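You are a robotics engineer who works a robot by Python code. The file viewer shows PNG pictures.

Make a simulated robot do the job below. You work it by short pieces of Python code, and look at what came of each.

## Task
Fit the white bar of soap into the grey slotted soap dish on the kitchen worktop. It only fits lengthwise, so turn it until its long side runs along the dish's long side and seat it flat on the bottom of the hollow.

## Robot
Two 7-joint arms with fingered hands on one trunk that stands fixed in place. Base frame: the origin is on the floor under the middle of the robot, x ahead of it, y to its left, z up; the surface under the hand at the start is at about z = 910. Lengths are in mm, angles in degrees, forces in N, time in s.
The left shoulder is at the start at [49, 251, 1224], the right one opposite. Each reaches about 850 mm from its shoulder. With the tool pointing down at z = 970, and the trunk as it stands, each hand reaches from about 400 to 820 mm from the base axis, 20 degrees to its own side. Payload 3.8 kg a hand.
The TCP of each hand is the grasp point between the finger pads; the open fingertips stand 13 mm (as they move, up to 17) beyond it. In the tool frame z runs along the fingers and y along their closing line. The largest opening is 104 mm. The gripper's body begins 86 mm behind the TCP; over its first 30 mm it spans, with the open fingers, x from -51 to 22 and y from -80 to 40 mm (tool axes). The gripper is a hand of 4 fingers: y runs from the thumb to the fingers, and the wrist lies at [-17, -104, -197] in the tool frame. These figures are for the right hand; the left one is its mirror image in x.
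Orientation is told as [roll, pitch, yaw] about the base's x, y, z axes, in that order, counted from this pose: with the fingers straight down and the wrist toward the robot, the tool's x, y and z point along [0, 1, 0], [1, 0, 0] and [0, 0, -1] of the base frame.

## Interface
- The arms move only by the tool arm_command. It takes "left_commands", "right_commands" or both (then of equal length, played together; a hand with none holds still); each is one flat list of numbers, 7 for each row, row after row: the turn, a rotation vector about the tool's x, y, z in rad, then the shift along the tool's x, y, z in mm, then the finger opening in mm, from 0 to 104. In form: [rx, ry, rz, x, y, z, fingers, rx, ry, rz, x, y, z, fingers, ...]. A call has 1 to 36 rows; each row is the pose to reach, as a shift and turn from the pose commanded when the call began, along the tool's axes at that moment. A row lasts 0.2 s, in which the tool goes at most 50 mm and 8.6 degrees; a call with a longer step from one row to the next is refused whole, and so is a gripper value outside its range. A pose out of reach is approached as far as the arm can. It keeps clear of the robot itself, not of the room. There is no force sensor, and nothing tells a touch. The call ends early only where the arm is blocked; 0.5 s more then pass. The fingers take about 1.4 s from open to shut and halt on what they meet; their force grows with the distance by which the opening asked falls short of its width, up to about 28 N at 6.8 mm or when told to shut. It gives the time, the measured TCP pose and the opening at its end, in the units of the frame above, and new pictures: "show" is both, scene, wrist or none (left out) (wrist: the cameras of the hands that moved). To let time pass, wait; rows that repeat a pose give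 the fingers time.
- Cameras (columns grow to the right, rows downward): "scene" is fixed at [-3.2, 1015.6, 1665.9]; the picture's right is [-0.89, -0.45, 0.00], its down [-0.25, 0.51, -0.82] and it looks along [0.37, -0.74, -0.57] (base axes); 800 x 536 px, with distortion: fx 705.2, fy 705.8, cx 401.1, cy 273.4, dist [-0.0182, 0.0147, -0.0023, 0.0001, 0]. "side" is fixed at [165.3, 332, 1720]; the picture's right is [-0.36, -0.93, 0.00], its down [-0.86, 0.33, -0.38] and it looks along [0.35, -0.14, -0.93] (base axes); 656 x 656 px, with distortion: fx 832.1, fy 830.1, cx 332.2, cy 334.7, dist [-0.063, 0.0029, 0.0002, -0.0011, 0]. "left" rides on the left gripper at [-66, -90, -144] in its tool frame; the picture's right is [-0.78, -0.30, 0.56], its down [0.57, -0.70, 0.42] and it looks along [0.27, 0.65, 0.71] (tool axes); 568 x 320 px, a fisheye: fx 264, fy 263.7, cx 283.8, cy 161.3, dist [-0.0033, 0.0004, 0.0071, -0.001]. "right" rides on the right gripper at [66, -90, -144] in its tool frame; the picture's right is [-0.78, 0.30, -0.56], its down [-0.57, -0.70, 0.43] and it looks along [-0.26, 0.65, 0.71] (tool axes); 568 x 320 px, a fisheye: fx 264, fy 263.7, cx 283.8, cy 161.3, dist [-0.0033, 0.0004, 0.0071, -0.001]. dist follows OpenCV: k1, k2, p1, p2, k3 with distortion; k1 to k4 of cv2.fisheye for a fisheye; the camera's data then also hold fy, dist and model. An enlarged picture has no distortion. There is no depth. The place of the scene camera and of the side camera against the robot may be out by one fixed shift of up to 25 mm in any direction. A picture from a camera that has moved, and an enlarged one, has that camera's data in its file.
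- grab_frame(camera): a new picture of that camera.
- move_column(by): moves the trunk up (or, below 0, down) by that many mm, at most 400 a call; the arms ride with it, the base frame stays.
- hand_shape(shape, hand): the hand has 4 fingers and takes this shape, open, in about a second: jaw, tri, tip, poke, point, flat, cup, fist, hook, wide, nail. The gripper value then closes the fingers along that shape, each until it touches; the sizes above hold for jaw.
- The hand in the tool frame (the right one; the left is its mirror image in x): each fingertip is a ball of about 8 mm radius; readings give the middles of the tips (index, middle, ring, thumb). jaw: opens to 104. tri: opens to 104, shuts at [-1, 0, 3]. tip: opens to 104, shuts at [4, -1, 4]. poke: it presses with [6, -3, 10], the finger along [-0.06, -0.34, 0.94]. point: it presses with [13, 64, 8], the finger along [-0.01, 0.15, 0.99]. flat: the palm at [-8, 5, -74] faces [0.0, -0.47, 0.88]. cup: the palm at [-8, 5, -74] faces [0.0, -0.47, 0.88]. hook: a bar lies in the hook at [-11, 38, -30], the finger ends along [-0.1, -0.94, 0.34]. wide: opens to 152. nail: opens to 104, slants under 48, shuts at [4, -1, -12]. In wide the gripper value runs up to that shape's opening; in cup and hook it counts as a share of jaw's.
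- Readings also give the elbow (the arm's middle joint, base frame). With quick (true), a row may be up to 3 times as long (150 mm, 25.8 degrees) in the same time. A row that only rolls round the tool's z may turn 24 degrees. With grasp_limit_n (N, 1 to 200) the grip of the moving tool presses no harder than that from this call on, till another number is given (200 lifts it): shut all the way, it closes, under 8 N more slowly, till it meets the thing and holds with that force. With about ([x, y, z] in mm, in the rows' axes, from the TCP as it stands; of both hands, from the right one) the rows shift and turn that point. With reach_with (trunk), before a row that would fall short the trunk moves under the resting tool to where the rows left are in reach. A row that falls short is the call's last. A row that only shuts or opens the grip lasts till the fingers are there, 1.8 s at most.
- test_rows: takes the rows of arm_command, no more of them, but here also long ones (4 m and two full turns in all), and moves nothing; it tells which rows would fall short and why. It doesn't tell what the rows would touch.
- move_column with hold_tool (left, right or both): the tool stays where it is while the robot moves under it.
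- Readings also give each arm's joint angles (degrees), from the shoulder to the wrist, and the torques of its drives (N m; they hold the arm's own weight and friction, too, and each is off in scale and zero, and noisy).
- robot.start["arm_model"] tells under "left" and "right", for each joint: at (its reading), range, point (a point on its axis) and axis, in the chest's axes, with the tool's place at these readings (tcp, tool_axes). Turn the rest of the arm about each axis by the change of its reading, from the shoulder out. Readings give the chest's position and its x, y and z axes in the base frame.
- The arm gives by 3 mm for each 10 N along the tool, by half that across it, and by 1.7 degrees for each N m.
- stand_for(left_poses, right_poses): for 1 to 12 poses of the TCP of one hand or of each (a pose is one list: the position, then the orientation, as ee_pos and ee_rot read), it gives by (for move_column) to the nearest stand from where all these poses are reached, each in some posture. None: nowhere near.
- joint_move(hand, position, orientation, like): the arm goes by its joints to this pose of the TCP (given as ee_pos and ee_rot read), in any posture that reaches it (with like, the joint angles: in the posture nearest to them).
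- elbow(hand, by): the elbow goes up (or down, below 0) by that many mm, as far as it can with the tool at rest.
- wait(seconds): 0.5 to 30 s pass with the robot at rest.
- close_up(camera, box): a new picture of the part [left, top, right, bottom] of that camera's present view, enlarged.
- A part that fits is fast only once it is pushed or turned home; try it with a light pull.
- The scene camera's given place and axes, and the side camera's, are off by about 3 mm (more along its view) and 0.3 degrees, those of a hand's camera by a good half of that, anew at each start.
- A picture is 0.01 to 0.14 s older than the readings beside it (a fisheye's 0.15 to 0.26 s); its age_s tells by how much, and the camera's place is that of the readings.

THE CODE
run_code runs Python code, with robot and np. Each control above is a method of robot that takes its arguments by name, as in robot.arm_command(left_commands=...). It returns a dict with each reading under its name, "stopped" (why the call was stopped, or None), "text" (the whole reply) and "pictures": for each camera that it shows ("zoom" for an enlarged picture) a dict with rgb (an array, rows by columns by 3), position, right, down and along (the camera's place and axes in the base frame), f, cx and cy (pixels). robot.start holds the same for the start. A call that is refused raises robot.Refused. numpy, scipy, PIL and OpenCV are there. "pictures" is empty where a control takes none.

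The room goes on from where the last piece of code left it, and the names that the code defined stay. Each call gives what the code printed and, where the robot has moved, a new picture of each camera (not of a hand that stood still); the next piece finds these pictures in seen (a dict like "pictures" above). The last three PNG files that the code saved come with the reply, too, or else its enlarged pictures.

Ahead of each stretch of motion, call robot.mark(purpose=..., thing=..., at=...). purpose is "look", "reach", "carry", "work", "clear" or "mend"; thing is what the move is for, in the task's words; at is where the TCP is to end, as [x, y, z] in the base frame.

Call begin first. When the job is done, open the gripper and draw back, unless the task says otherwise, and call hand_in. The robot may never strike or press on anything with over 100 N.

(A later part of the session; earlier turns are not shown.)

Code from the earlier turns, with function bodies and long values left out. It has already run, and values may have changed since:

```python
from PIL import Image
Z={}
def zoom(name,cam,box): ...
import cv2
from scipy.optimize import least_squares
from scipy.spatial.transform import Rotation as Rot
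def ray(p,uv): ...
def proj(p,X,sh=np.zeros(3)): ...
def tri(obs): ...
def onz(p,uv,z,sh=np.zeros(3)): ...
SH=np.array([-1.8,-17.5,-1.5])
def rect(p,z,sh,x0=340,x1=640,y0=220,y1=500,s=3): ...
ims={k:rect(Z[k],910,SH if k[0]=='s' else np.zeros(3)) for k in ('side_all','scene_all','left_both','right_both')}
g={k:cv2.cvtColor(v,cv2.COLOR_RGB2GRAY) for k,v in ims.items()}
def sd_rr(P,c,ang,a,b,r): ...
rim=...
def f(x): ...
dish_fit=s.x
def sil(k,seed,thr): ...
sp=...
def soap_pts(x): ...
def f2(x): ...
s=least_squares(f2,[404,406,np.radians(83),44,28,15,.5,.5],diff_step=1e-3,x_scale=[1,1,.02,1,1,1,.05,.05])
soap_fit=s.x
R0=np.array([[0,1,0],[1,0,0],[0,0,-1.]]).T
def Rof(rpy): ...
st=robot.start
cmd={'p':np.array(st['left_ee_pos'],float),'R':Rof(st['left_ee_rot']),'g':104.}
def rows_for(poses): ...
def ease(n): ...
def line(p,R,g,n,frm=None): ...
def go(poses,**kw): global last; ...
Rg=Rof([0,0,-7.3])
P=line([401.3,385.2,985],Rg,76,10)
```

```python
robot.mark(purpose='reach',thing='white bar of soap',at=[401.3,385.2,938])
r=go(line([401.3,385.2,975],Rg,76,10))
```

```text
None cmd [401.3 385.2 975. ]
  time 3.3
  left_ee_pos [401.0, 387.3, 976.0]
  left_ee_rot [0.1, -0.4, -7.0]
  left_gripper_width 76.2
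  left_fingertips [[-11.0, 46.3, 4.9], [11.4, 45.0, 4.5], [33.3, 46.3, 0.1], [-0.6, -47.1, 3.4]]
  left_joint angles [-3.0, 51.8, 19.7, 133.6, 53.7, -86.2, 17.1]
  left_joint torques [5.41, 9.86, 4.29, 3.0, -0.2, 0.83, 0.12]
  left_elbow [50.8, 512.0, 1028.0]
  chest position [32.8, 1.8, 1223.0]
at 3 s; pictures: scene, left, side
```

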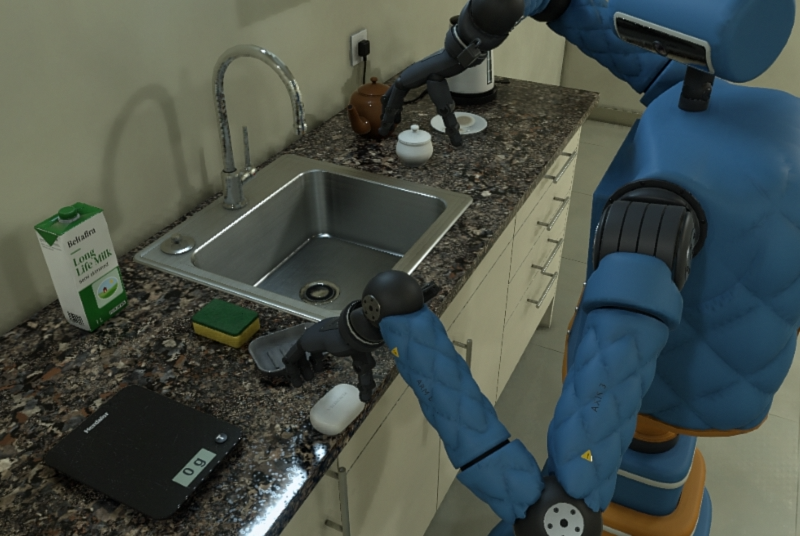

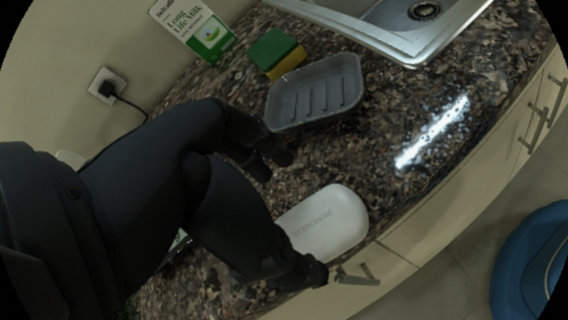

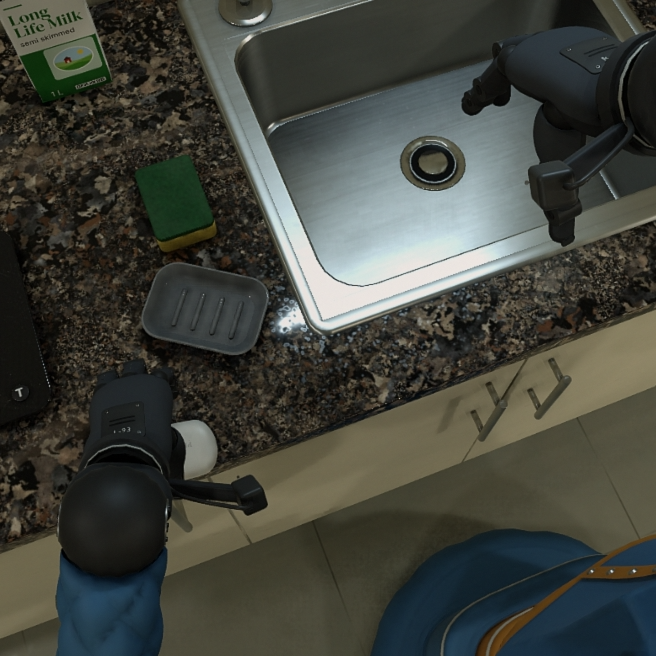

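```python
zoom('l2_soap','left',[260,165,390,295])
zoom('l2_dish','left',[250,30,380,160])
zoom('scene_h2','scene',[265,320,405,445])
# bundle adjust: worktop texture points + ribs + lettering, with priors on the cameras
L2=robot.grab_frame(camera='left')['pictures']['left']
zoom('l2_mid','left',[290,90,450,250])
ims['l2_mid']=rect(Z['l2_mid'],910,np.zeros(3));g['l2_mid']=cv2.cvtColor(ims['l2_mid'],cv2.COLOR_RGB2GRAY)
for (x,y) in [(460,360),(460,330),(460,300),(430,290),(430,330),(480,340),(410,320),(400,300)]:
    r_=int((640-x)*3);c=int((500-y)*3);h=36
    t=g['side_all'][r_-h:r_+h,c-h:c+h]
    obs={'side_all':np.array([x,y,910.])};out=[]
    for k in ('left_both','right_both','l2_mid'):
        W=g[k][r_-h-24:r_+h+24,c-h-24:c+h+24]
        m=cv2.matchTemplate(W,t,cv2.TM_CCOEFF_NORMED);_,mx,_,l=cv2.minMaxLoc(m)
        dx,dy=-(l[1]-24)/3,-(l[0]-24)/3
        out.append((k,round(mx,2),round(dx,1),round(dy,1)))
        obs[k]=np.array([x+dx,y+dy,910.])
    uv={k:proj(Z[k],v,SH if k[0]=='s' else np.zeros(3))[0] for k,v in obs.items()}
    print(x,y,out,tri([(Z[k],uv[k]) for k in ('left_both','right_both','l2_mid')]))
def tips(r=None):
    r=r or last
    return np.array(r['left_ee_pos'])+np.array(r['left_fingertips'])@Rof(r['left_ee_rot']).T
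def overlay(k,soap=None,tp=None,extra=None,sh=None):
    p=Z[k];sh=(SH if k[0]=='s' else np.zeros(3)) if sh is None else sh
    im=np.clip((p['rgb']/255.)**0.65*255,0,255).astype(np.uint8).copy()
    if soap is not None:
        h=cv2.convexHull(proj(p,soap,sh).astype(np.float32));cv2.polylines(im,[h.round().astype(np.int32)],True,(0,255,0),1)
    if tp is not None:
        for t in tp:
            uv=proj(p,t,sh)[0];d=(t-p['position']-sh)@p['along'];cv2.circle(im,(int(uv[0]),int(uv[1])),int(8*p['f']/d),(255,0,0),1)
    if extra is not None:
        cv2.polylines(im,[proj(p,extra,sh).round().astype(np.int32)],True,(0,255,255),1)
    Image.fromarray(im).save(k+'_o.png')
def rimpts(x):
    c=x[:2];ang,a,b,r,z=x[2:];out=[]
    for i,(sx,sy) in enumerate([(1,1),(-1,1),(-1,-1),(1,-1)]):
        for t in np.linspace(0,np.pi/2,10)+i*np.pi/2: out.append([sx*(a-r)+r*np.cos(t),sy*(b-r)+r*np.sin(t)])
    out=np.array(out)@np.array([[np.cos(ang),np.sin(ang)],[-np.sin(ang),np.cos(ang)]])+c
    return np.c_[out,np.full(len(out),z)]
overlay('l2_soap',soap_pts(soap_fit)+SH,tips());overlay('l2_dish',extra=rimpts(dish_fit)+SH,tp=tips());overlay('scene_h2',soap_pts(soap_fit)+SH,tips())
```

```text
l2_soap {'position': array([ 302.3,  332.1, 1121. ]), 'right': array([-0.39, -0.73, -0.56]), 'down': array([-0.62,  0.65, -0.43]), 'along': array([ 0.68,  0.18, -0.71]), 'f': 981.8, 'cx': 101.5, 'cy': -14.1, 'age_s': 0.174, 'rgb': (568, 568, 3)}
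l2_dish {'position': array([ 302.3,  332.1, 1121. ]), 'right': array([-0.39, -0.73, -0.56]), 'down': array([-0.62,  0.65, -0.43]), 'along': array([ 0.68,  0.18, -0.71]), 'f': 999.5, 'cx': 144.5, 'cy': 572.7, 'age_s': 0.174, 'rgb': (568, 568, 3)}
scene_h2 {'position': array([  -3.2, 1015.6, 1665.9]), 'right': array([-0.89, -0.45,  0.  ]), 'down': array([-0.25,  0.51, -0.82]), 'along': array([ 0.37, -0.74, -0.57]), 'f': 3019.7, 'cx': 683.7, 'cy': -199.6, 'age_s': 0.052, 'rgb': (538, 800, 3)}
l2_mid {'position': array([ 302.3,  332.1, 1121. ]), 'right': array([-0.39, -0.73, -0.56]), 'down': array([-0.62,  0.65, -0.43]), 'along': array([ 0.68,  0.18, -0.71]), 'f': 766.2, 'cx': -18.1, 'cy': 251.0, 'age_s': 0.174, 'rgb': (568, 568, 3)}
460 360 [('left_both', 0.98, 0.3, -0.3), ('right_both', 0.96, -1.7, 0.7), ('l2_mid', 0.96, 0.7, 0.0)] (array([458.75, 359.75, 912.32]), array([0.89, 1.  , 0.14]))
460 330 [('left_both', 0.98, 0.3, -0.3), ('right_both', 0.96, -1.7, 1.0), ('l2_mid', 0.98, 1.0, -0.3)] (array([458.57, 329.9 , 912.98]), array([0.9 , 0.99, 0.24]))
460 300 [('left_both', 0.94, 0.3, -0.7), ('right_both', 0.94, -1.7, 1.0), ('l2_mid', 0.96, 1.0, -0.7)] (array([458.46, 299.96, 913.25]), array([0.91, 0.95, 0.12]))
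430 290 [('left_both', 0.99, 0.3, -0.7), ('right_both', 0.97, -1.3, 1.0), ('l2_mid', 0.7, 1.0, -1.0)] (array([428.81, 289.93, 913.41]), array([0.79, 0.81, 0.23]))
430 330 [('left_both', 0.98, 0.3, -0.7), ('right_both', 0.95, -1.3, 0.7), ('l2_mid', 0.98, 0.7, -0.7)] (array([428.95, 329.58, 912.7 ]), array([0.79, 0.81, 0.21]))
480 340 [('left_both', 0.94, 0.3, -0.3), ('right_both', 0.93, -1.7, 0.7), ('l2_mid', 0.96, 1.0, -0.3)] (array([478.6 , 339.76, 912.54]), array([0.88, 1.  , 0.25]))
410 320 [('left_both', 0.98, 0.3, -0.7), ('right_both', 0.95, -1.3, 1.0), ('l2_mid', 0.93, 0.3, -0.7)] (array([408.95, 319.74, 912.94]), array([0.86, 0.74, 0.26]))
400 300 [('left_both', 0.99, 0.3, -0.7), ('right_both', 0.98, -1.0, 1.0), ('l2_mid', 0.07, -8.0, -5.3)] (array([397.24, 298.15, 910.01]), array([3.33, 3.13, 6.12]))
at 3 s; pictures: l2_soap_o.png, l2_dish_o.png, scene_h2_o.png
```

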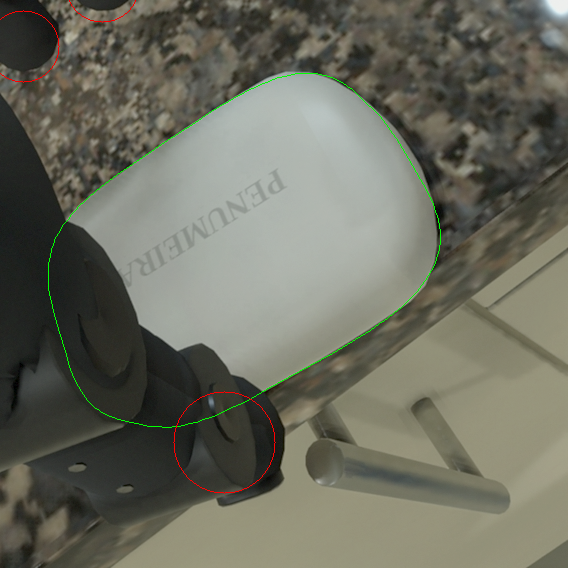

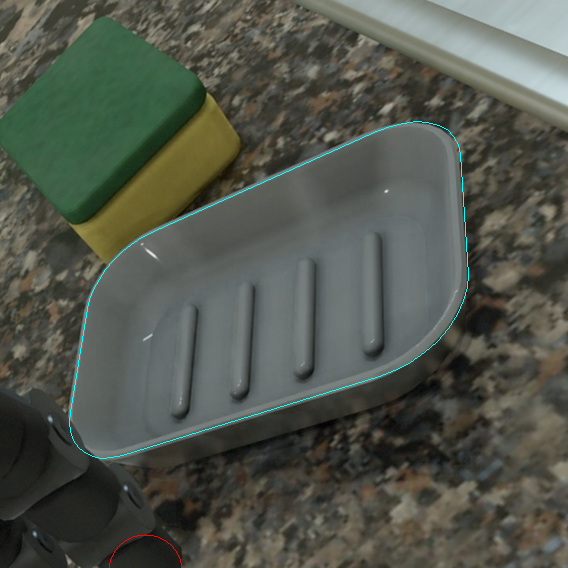

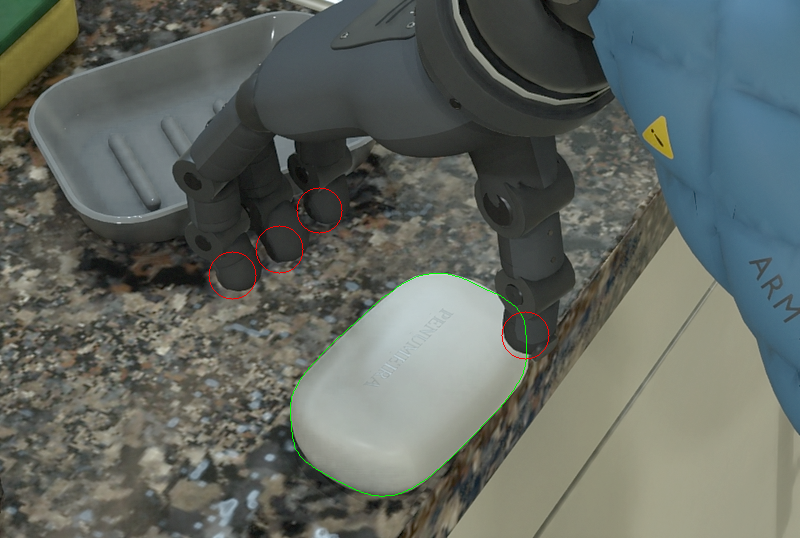

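```python
robot.mark(purpose='reach',thing='white bar of soap',at=[402.2,384.5,935.7])
P=line([402.2,384.5,935.7],Rg,72,5)
P+=[(P[-1][0],Rg,0)]
r=go(P,grasp_limit_n=12)
print(tips())
zoom('l3_soap','left',[230,120,390,280])
zoom('scene_h3','scene',[275,340,405,450])
overlay('l3_soap',soap_pts(soap_fit)+SH,tips());overlay('scene_h3',soap_pts(soap_fit)+SH,tips())
```

```text
None cmd [402.2 384.5 935.7]
  time 6.5
  left_ee_pos [400.7, 383.5, 938.3]
  left_ee_rot [0.1, -0.3, -7.0]
  left_gripper_width 47.3
  left_fingertips [[-10.0, 30.1, 3.9], [11.7, 30.9, 3.7], [32.2, 28.0, 0.2], [-0.3, -34.2, 3.2]]
  left_joint angles [-6.6, 48.7, 16.9, 132.0, 48.5, -81.3, 15.0]
  left_joint torques [4.78, 9.01, 3.78, 3.18, -0.09, 0.59, 0.11]
  left_elbow [36.7, 500.6, 1008.8]
  chest position [32.6, 1.6, 1223.0]
[[429.38 369.91 934.54]
 [432.82 391.35 934.78]
 [432.42 412.05 938.3 ]
 [366.74 387.37 934.92]]
l3_soap {'position': array([ 302.9,  327.5, 1083. ]), 'right': array([-0.39, -0.73, -0.56]), 'down': array([-0.62,  0.66, -0.42]), 'along': array([ 0.68,  0.18, -0.71]), 'f': 832.4, 'cx': 184.8, 'cy': 139.2, 'age_s': 0.17, 'rgb': (568, 568, 3)}
scene_h3 {'position': array([  -3.2, 1015.6, 1665.9]), 'right': array([-0.89, -0.45,  0.  ]), 'down': array([-0.25,  0.51, -0.82]), 'along': array([ 0.37, -0.74, -0.57]), 'f': 3430.6, 'cx': 697.9, 'cy': -324.2, 'age_s': 0.049, 'rgb': (538, 800, 3)}
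at 7 s; pictures: scene, left, side, scene_h3.png, l3_soap_o.png, scene_h3_o.png
```

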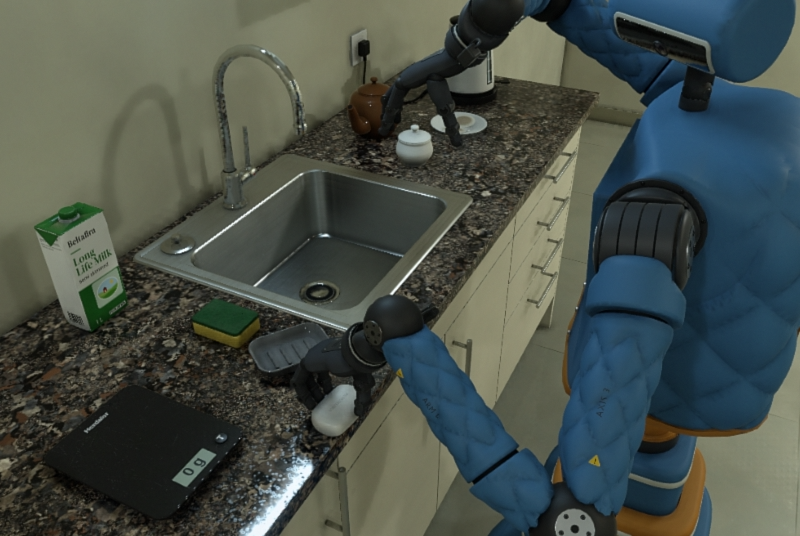

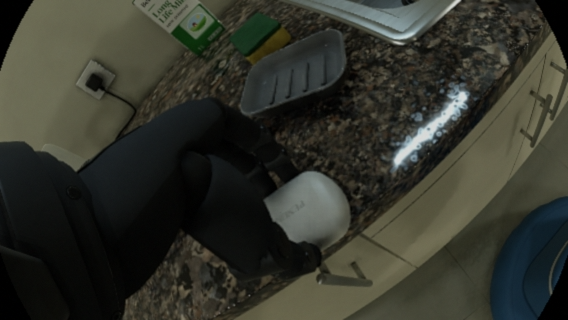

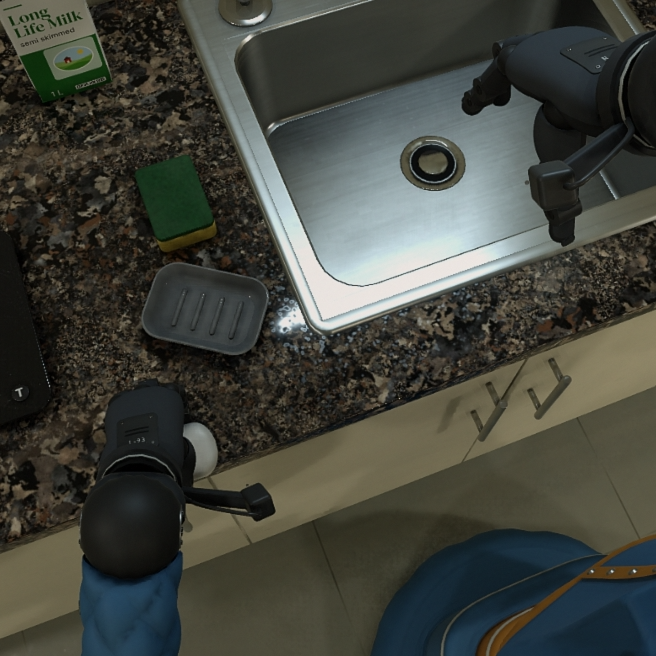

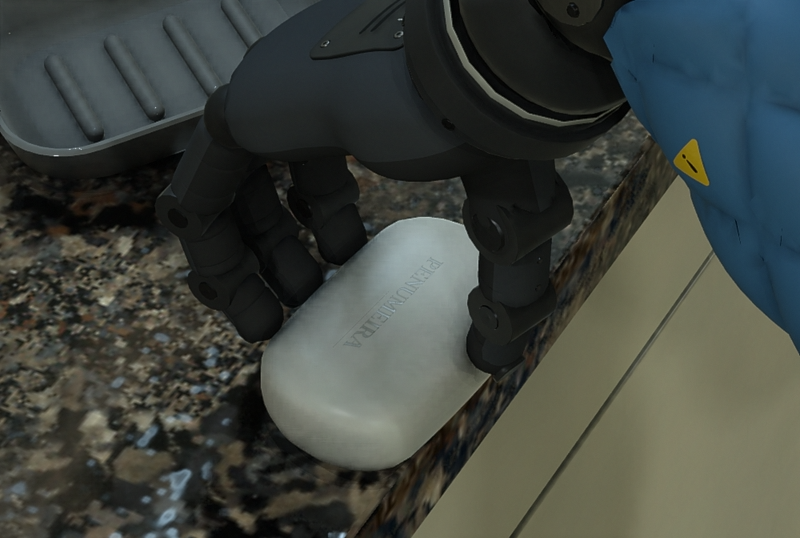

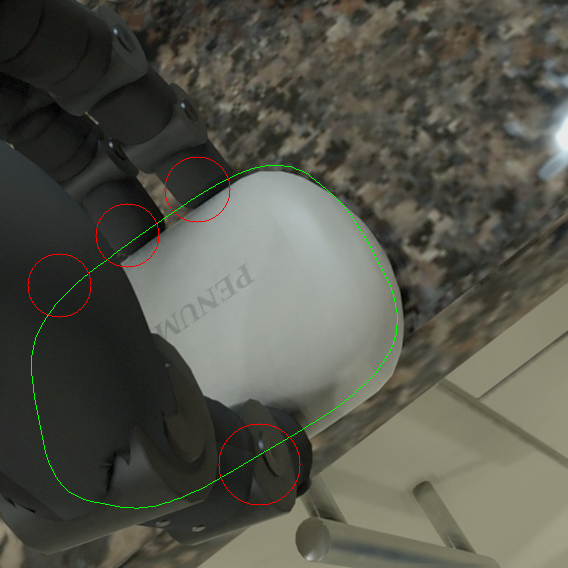

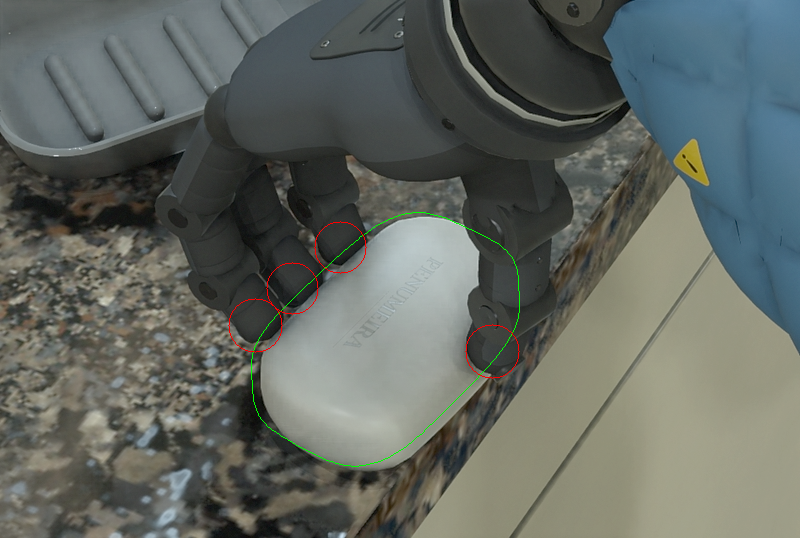

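```python
grip_read=last
robot.mark(purpose='carry',thing='white bar of soap',at=[534,308,950])
r=go(line([406,383,952],Rg,0,4))
print(tips())
zoom('l4_soap','left',[230,120,390,280])
zoom('scene_h4','scene',[275,340,405,450])
a,b=Z['l3_soap']['rgb'],Z['l4_soap']['rgb']
Image.fromarray(np.clip((np.hstack([a,b])/255.)**0.7*255,0,255).astype(np.uint8)).save('cmp.png')
def shift(a,b,box,m=40):
    ga,gb=[cv2.GaussianBlur(cv2.cvtColor(v,cv2.COLOR_RGB2GRAY),(0,0),1).astype(np.float32) for v in (a,b)]
    ga,gb=[v-cv2.GaussianBlur(v,(0,0),6) for v in (ga,gb)]
    x0,y0,x1,y1=box
    mm=cv2.matchTemplate(gb[y0-m:y1+m,x0-m:x1+m],ga[y0:y1,x0:x1],cv2.TM_CCOEFF_NORMED);_,mx,_,l=cv2.minMaxLoc(mm)
    return mx,l[0]-m,l[1]-m
print(shift(a,b,(185,258,262,330)))
```

```text
None cmd [406. 383. 952.]
  time 7.8
  left_ee_pos [405.3, 382.9, 954.1]
  left_ee_rot [0.0, 0.0, -7.1]
  left_gripper_width 26.8
  left_fingertips [[-9.0, 20.1, 4.0], [10.5, 22.2, 3.6], [31.1, 22.6, 0.2], [0.1, -22.6, 3.4]]
  left_joint angles [-3.9, 50.3, 16.7, 132.2, 50.3, -83.4, 16.3]
  left_joint torques [5.31, 8.89, 4.61, 3.5, -0.2, 0.8, 0.07]
  left_elbow [46.5, 505.1, 1020.3]
  chest position [32.8, 1.8, 1223.0]
[[424.13 371.48 950.1 ]
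 [428.63 390.58 950.5 ]
 [431.57 410.97 953.9 ]
 [382.89 385.79 950.7 ]]
l4_soap {'position': array([ 307.2,  327.2, 1097.5]), 'right': array([-0.39, -0.73, -0.56]), 'down': array([-0.62,  0.66, -0.42]), 'along': array([ 0.68,  0.18, -0.71]), 'f': 832.4, 'cx': 184.8, 'cy': 139.2, 'age_s': 0.168, 'rgb': (568, 568, 3)}
scene_h4 {'position': array([  -3.2, 1015.6, 1665.9]), 'right': array([-0.89, -0.45,  0.  ]), 'down': array([-0.25,  0.51, -0.82]), 'along': array([ 0.37, -0.74, -0.57]), 'f': 3430.6, 'cx': 697.9, 'cy': -324.2, 'age_s': 0.09, 'rgb': (538, 800, 3)}
(0.545131504535675, 31, 8)
at 8 s; pictures: scene, left, side, l4_soap.png, scene_h4.png, cmp.png
```

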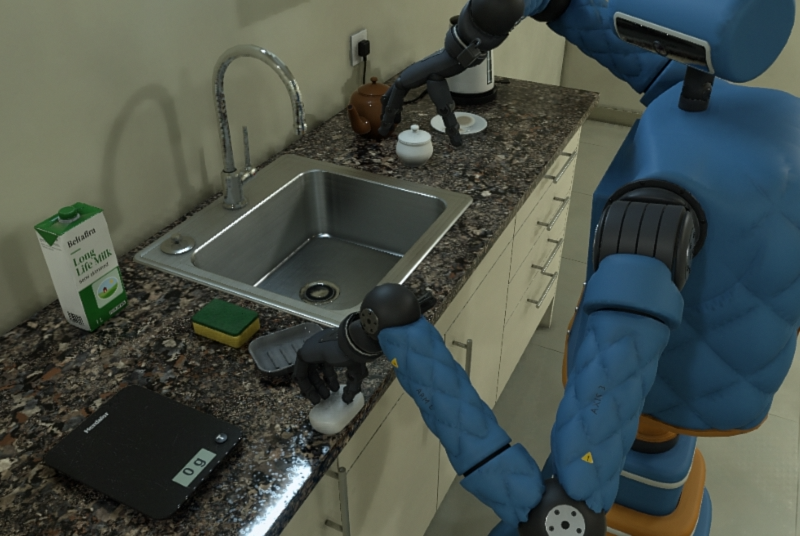

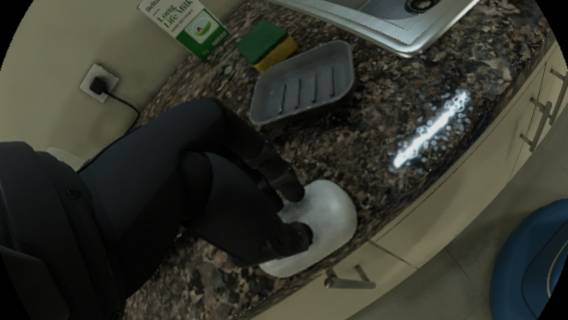

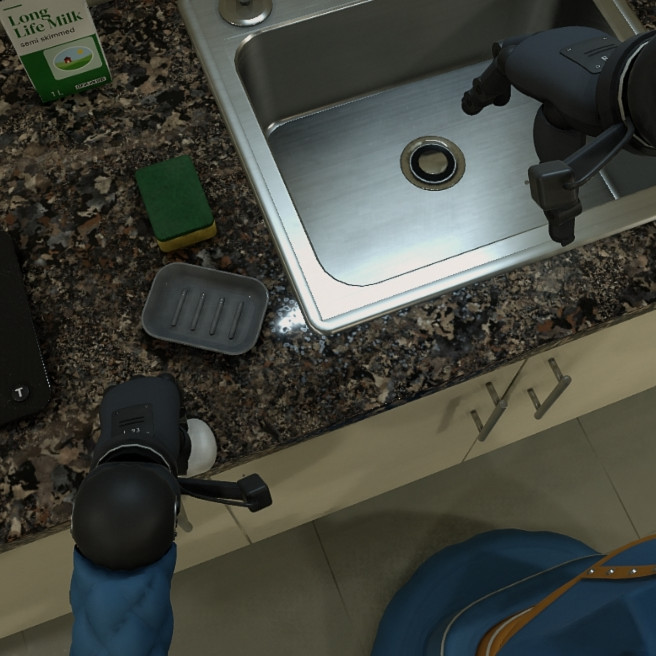

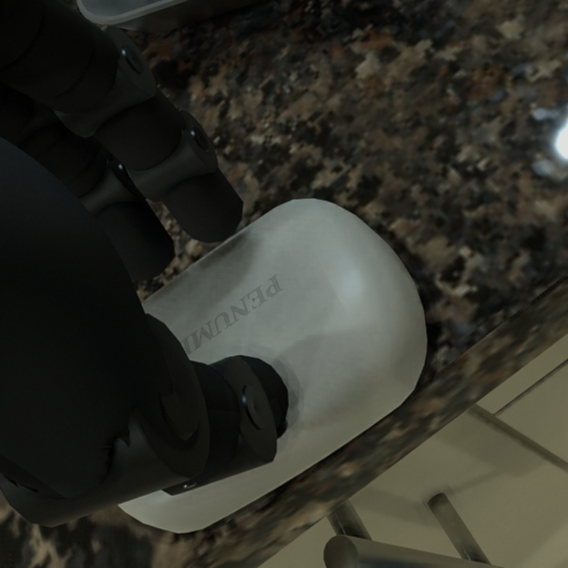

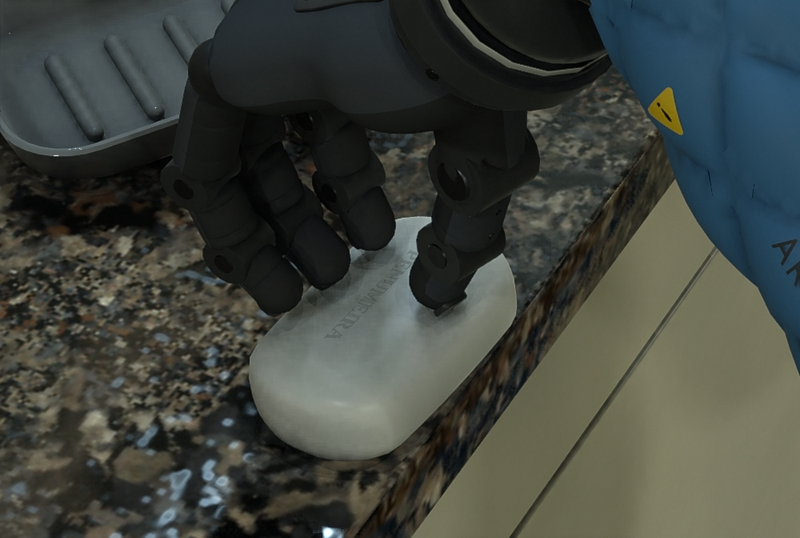

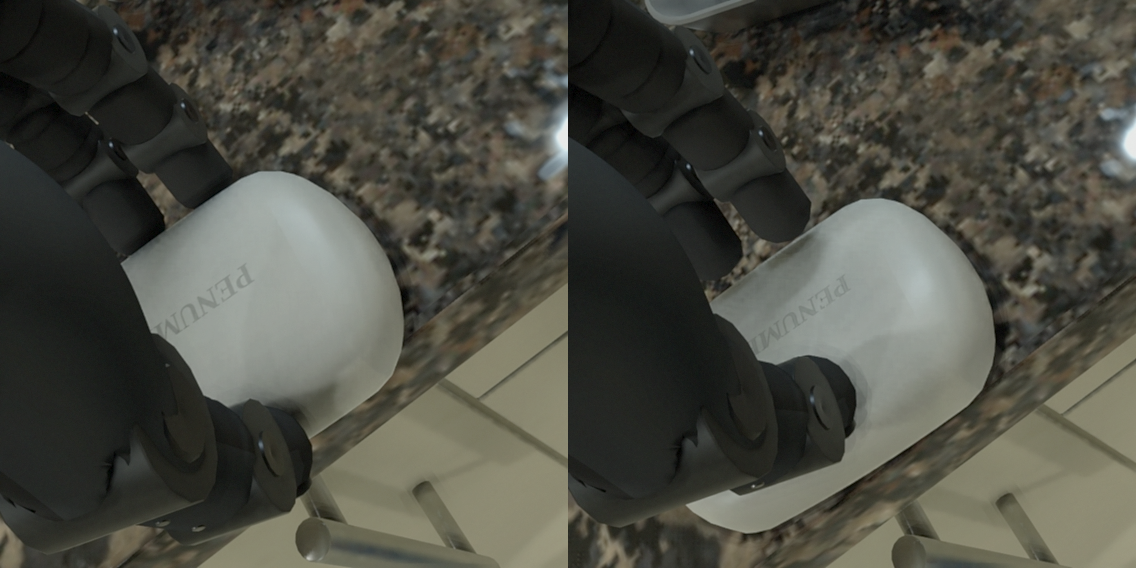

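```python
r=robot.grab_frame(camera='left');print(r['text'][:900])
zoom('l5_soap','left',[230,130,390,290])
zoom('scene_h5','scene',[290,370,390,445])
# sub-pixel silhouettes of the first pictures
from scipy.ndimage import map_coordinates,gaussian_filter
def edges(k,pts3,sh,n=140,w=9,keep=None):
    p=Z[k];h=cv2.convexHull(proj(p,pts3,sh).astype(np.float32))[:,0].astype(float)
    h=np.vstack([h,h[:1]]);s=np.r_[0,np.cumsum(np.linalg.norm(np.diff(h,axis=0),axis=1))]
    t=np.linspace(0,s[-1],n,endpoint=False);Q=np.stack([np.interp(t,s,h[:,i]) for i in (0,1)],1)
    T=np.roll(Q,-1,0)-np.roll(Q,1,0);N=np.stack([T[:,1],-T[:,0]],1);N/=np.linalg.norm(N,axis=1)[:,None]
    if np.mean(np.sum(N*(Q-Q.mean(0)),1))<0:N=-N
    G=gaussian_filter(p['rgb'][...,2].astype(float),0.8);out=[]
    d=np.arange(-w,w,.25)
    for q,nn in zip(Q,N):
        v=map_coordinates(G,[q[1]+d*nn[1],q[0]+d*nn[0]],order=1);gr=np.gradient(v);i=np.argmin(gr)
        if 2<i<len(d)-3 and gr[i]<-1.2: 
            e=q+d[i]*nn
            if keep is None or keep(e): out.append(e)
    return np.array(out)
base=soap_pts(soap_fit)+SH
shf={'side_soap':SH+np.array([0,0,0]),'scene_soap':SH,'left_both':np.zeros(3),'right_both':np.zeros(3),'l2_soap':np.zeros(3)}
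E={k:edges(k,base,shf[k],w=(10 if k[0]=='s' else 7),keep=(lambda e:e[0]>80 and not(e[1]>370 and e[0]<285) and not (e[0]<160 and e[1]>230)) if k=='l2_soap' else None) for k in shf}
def soap2(x):
    cx,cy,ang,a,b,H,e2,rht,rvt,rhb,rvb=x[:11]
    th=np.linspace(0,2*np.pi,160,endpoint=False);sg=lambda v,e:np.sign(v)*np.abs(v)**e
    rings=[(rhb*(1-np.cos(t)),rvb*(1-np.sin(t))) for t in np.linspace(0,np.pi/2,12)]+[(rht*(1-np.cos(t)),H-rvt*(1-np.sin(t))) for t in np.linspace(0,np.pi/2,12)]
    out=[]
    for ins,z in rings:
        X=(a-ins)*sg(np.cos(th),e2);Y=(b-ins)*sg(np.sin(th),e2);c,s_=np.cos(ang),np.sin(ang)
        out.append(np.stack([cx+c*X-s_*Y,cy+s_*X+c*Y,np.full_like(X,912.9+z)],1))
    return np.vstack(out)
ks=list(E)
def f3(y):
    x=[y[0],y[1],y[2],y[3],y[4],y[5],y[6],y[7],y[8],y[9],y[10]]
    P=soap2(x);out=[]
    for i,k in enumerate(ks):
        sc=Z[k]['f']/((P.mean(0)-Z[k]['position'])@Z[k]['along'])
        h=cv2.convexHull((proj(Z[k],P,shf[k])+y[11+2*i:13+2*i]*sc).astype(np.float32))
        out+=[cv2.pointPolygonTest(h,(float(u),float(v)),True)/sc for u,v in E[k]]
    return np.r_[out,y[11:]*0.6,(y[5]-29.6)*2,(np.array(y[7:11])-11)*0.05]
y0=np.r_[401.8,389.2,soap_fit[2],43,27,29.5,.55,10,10,10,10,np.zeros(10)+.1]
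def jac(fn,y,steps):
    f0=fn(y);return np.stack([(fn(y+np.eye(len(y))[i]*steps[i])-f0)/steps[i] for i in range(len(y))],1)
steps=np.r_[.05,.05,.001,.05,.05,.05,.003,.1,.1,.1,.1,np.full(10,.05)]
s=least_squares(f3,y0,jac=lambda y:jac(f3,y,steps),loss='soft_l1',f_scale=.5,x_scale=steps);print(s.x,np.degrees(s.x[2]),np.std(s.fun))
soapB=s.x
overlay('side_soap',soap2(s.x));overlay('scene_soap',soap2(s.x));overlay('scene_h5',soap2(s.x))
```

```text
taken
l5_soap {'position': array([ 307.2,  327.2, 1097.4]), 'right': array([-0.39, -0.73, -0.56]), 'down': array([-0.62,  0.66, -0.43]), 'along': array([ 0.68,  0.18, -0.71]), 'f': 820.1, 'cx': 184.9, 'cy': 103.4, 'age_s': 0.161, 'rgb': (568, 568, 3)}
scene_h5 {'position': array([  -3.2, 1015.6, 1665.9]), 'right': array([-0.89, -0.45,  0.  ]), 'down': array([-0.25,  0.51, -0.82]), 'along': array([ 0.37, -0.74, -0.57]), 'f': 5025.1, 'cx': 836.5, 'cy': -688.6, 'age_s': 0.073, 'rgb': (538, 800, 3)}
[402.2  388.66   1.45  43.16  28.03  29.63   0.59  10.74  13.92   6.51  10.82  -0.81  -0.02   0.34  -0.11  -0.94  -0.49  -1.09   0.28  -0.22  -0.07] 82.90329182164825 0.5279543458558931
at 8 s; pictures: side_soap_o.png, scene_soap_o.png, scene_h5_o.png
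```

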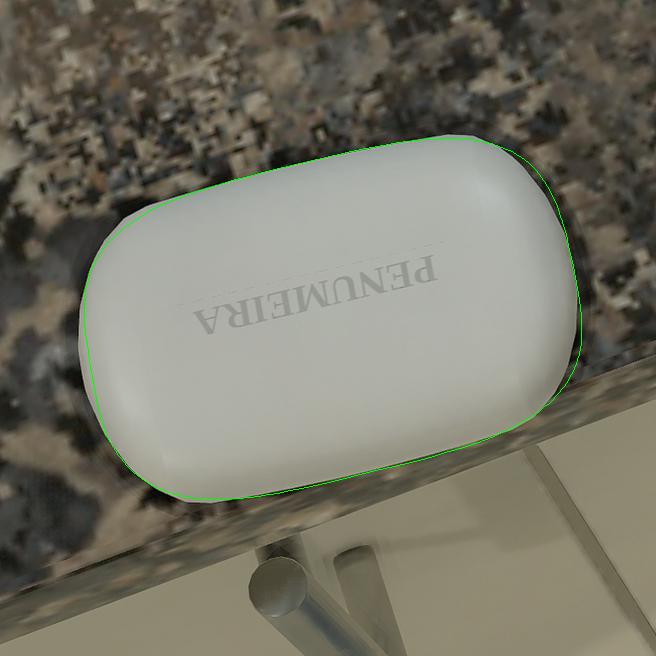

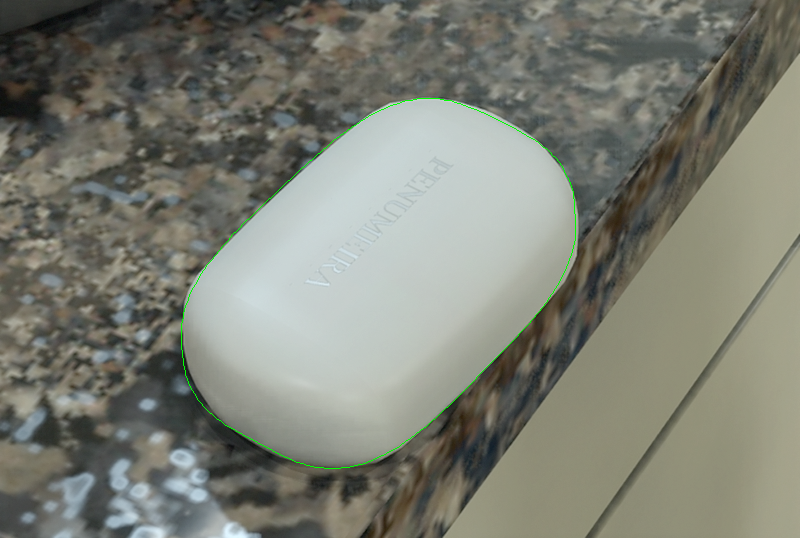

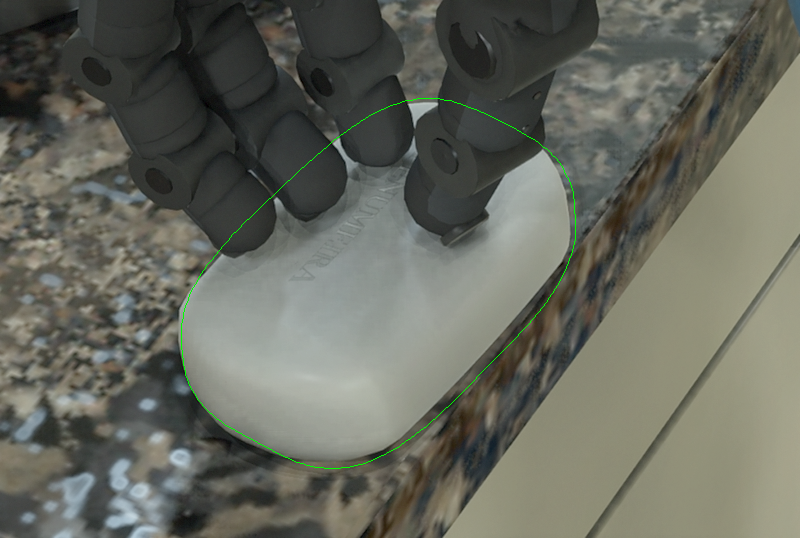

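```python
zoom('side_h5','side',[140,390,250,500])
zoom('l5_z','left',[265,175,365,285])
zoom('right_h5','right',[0,115,70,195])
for k in ('side_h5','l5_z','right_h5'): overlay(k,soap2(soapB))
```

```text
side_h5 {'position': array([ 165.3,  332. , 1720. ]), 'right': array([-0.36, -0.93,  0.  ]), 'down': array([-0.86,  0.33, -0.38]), 'along': array([ 0.35, -0.14, -0.93]), 'f': 4912.8, 'cx': 1140.7, 'cy': -327.4, 'age_s': 0.09, 'rgb': (656, 656, 3)}
l5_z {'position': array([ 307.2,  327.2, 1097.4]), 'right': array([-0.39, -0.73, -0.56]), 'down': array([-0.62,  0.66, -0.43]), 'along': array([ 0.68,  0.18, -0.71]), 'f': 1199.0, 'cx': 123.1, 'cy': -62.7, 'age_s': 0.161, 'rgb': (568, 568, 3)}
right_h5 {'position': array([ 334.6,  135.7, 1363.8]), 'right': array([ 0.3 , -0.77,  0.56]), 'down': array([-0.7 , -0.57, -0.42]), 'along': array([ 0.65, -0.27, -0.71]), 'f': 703.3, 'cx': 1306.9, 'cy': 313.6, 'age_s': 0.209, 'rgb': (568, 568, 3)}
at 8 s; pictures: side_h5_o.png, l5_z_o.png, right_h5_o.png
```

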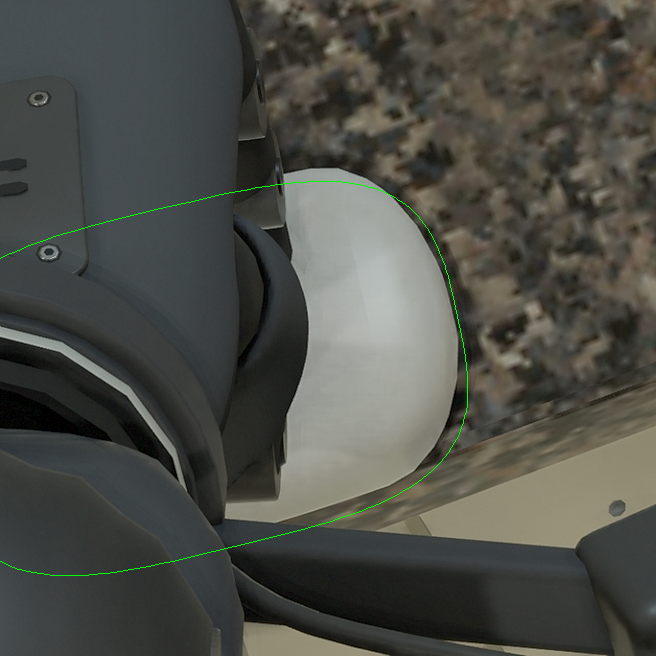

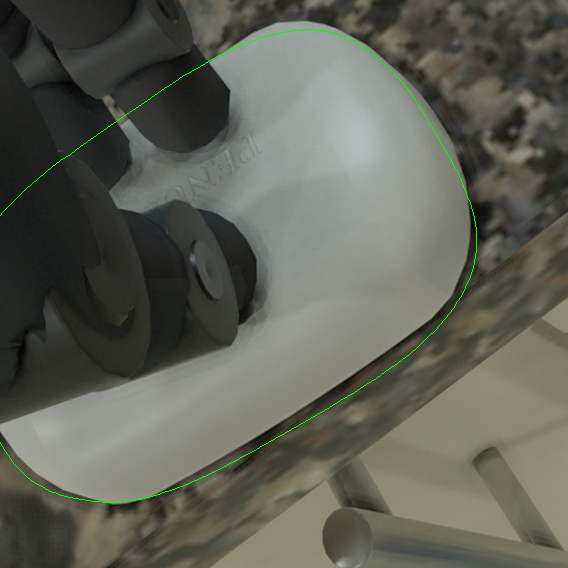

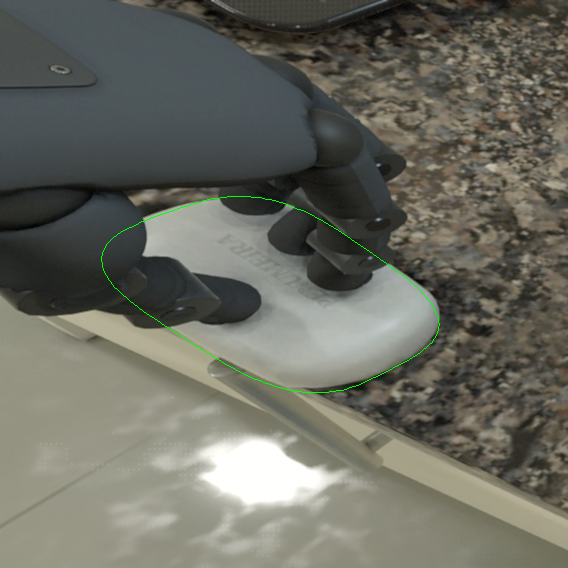

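```python
r=robot.test_rows(left_commands=[0,0,0,0,0,0,20]);print(r['text'])
zoom('l5_mid','left',[290,90,450,250])
ims['l5_mid']=rect(Z['l5_mid'],912.9,np.zeros(3));g['l5_mid']=cv2.cvtColor(ims['l5_mid'],cv2.COLOR_RGB2GRAY)
gs=cv2.cvtColor(rect(Z['scene_all'],912.9,SH),cv2.COLOR_RGB2GRAY)
for (x,y) in [(455,360),(455,330),(430,330),(440,345),(470,345),(410,325)]:
    r_=int((640-x)*3);c=int((500-y)*3);h=27
    m=cv2.matchTemplate(g['l5_mid'][r_-h-18:r_+h+18,c-h-18:c+h+18],gs[r_-h:r_+h,c-h:c+h],cv2.TM_CCOEFF_NORMED);_,mx,_,l=cv2.minMaxLoc(m)
    dx,dy=-(l[1]-18)/3,-(l[0]-18)/3
    sc=dict(Z['scene_all']);sc['position']=sc['position']+SH
    print(x,y,round(mx,2),dx,dy,tri([(sc,proj(sc,np.array([x,y,912.9]))[0]),(Z['l5_mid'],proj(Z['l5_mid'],np.array([x+dx,y+dy,912.9]))[0])]))
sc=dict(Z['scene_h5']);sc['position']=sc['position']+SH
print('index',tri([(sc,(379,133)),(Z['l5_z'],(186,108))]))
print('middle',tri([(sc,(312,185)),(Z['l5_z'],(92,148))]))
print('thumb',tri([(sc,(443,197)),(Z['l5_z'],(205,272))]))
print('A',onz(Z['scene_soap'],(304,279),942.7,SH),onz(Z['scene_h5'],(288,276),942.7,SH))
print('P',onz(Z['l2_soap'],(286,190),942.7),onz(Z['l5_z'],(261,154),942.7))
for k in ('scene_h5','l5_z'):
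    Image.fromarray(np.clip((cv2.resize(Z[k]['rgb'][(50 if k[0]=='s' else 30):(330 if k[0]=='s' else 350),(180 if k[0]=='s' else 30):(520 if k[0]=='s' else 320)],None,fx=3,fy=3,interpolation=cv2.INTER_CUBIC)/255.)**0.55*255,0,255).astype(np.uint8)).save(k+'_big.png')
```

```text
every row is in reach
left fingertips at the last pose, as now bent (base frame): [[411.0, 375.0, 948.0], [416.0, 393.0, 949.0], [420.0, 411.0, 952.0], [390.0, 385.0, 950.0]]
l5_mid {'position': array([ 307.2,  327.2, 1097.4]), 'right': array([-0.39, -0.73, -0.56]), 'down': array([-0.62,  0.66, -0.43]), 'along': array([ 0.68,  0.18, -0.71]), 'f': 766.2, 'cx': -18.1, 'cy': 251.0, 'age_s': 0.161, 'rgb': (568, 568, 3)}
455 360 0.94 -0.3333333333333333 -2.0 (array([456.25, 358.32, 910.93]), array([0.02, 0.02]))
455 330 0.96 -0.3333333333333333 -2.0 (array([456.42, 328.  , 910.69]), array([0., 0.]))
430 330 0.23 3.3333333333333335 -3.3333333333333335 (array([433.26, 326.8 , 910.34]), array([1.5, 1.5]))
440 345 0.54 -1.0 6.0 (array([435.91, 350.25, 918.47]), array([0.74, 0.74]))
470 345 0.91 -0.3333333333333333 -2.0 (array([471.4 , 343.17, 910.86]), array([0.04, 0.04]))
410 325 0.47 -3.3333333333333335 6.0 (array([405.1 , 330.9 , 918.85]), array([1.46, 1.46]))
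index (array([412.2 , 371.32, 948.08]), array([0.51, 0.51]))
middle (array([418.12, 388.7 , 946.87]), array([1.23, 1.23]))
thumb (array([390.07, 381.63, 947.71]), array([0.79, 0.79]))
A [406.86 409.03 942.7 ] [410.13 409.74 942.7 ]
P [396.52 368.23 942.7 ] [401.31 366.45 942.7 ]
at 8 s; pictures: scene, left, side, l5_mid.png, scene_h5_big.png, l5_z_big.png
```

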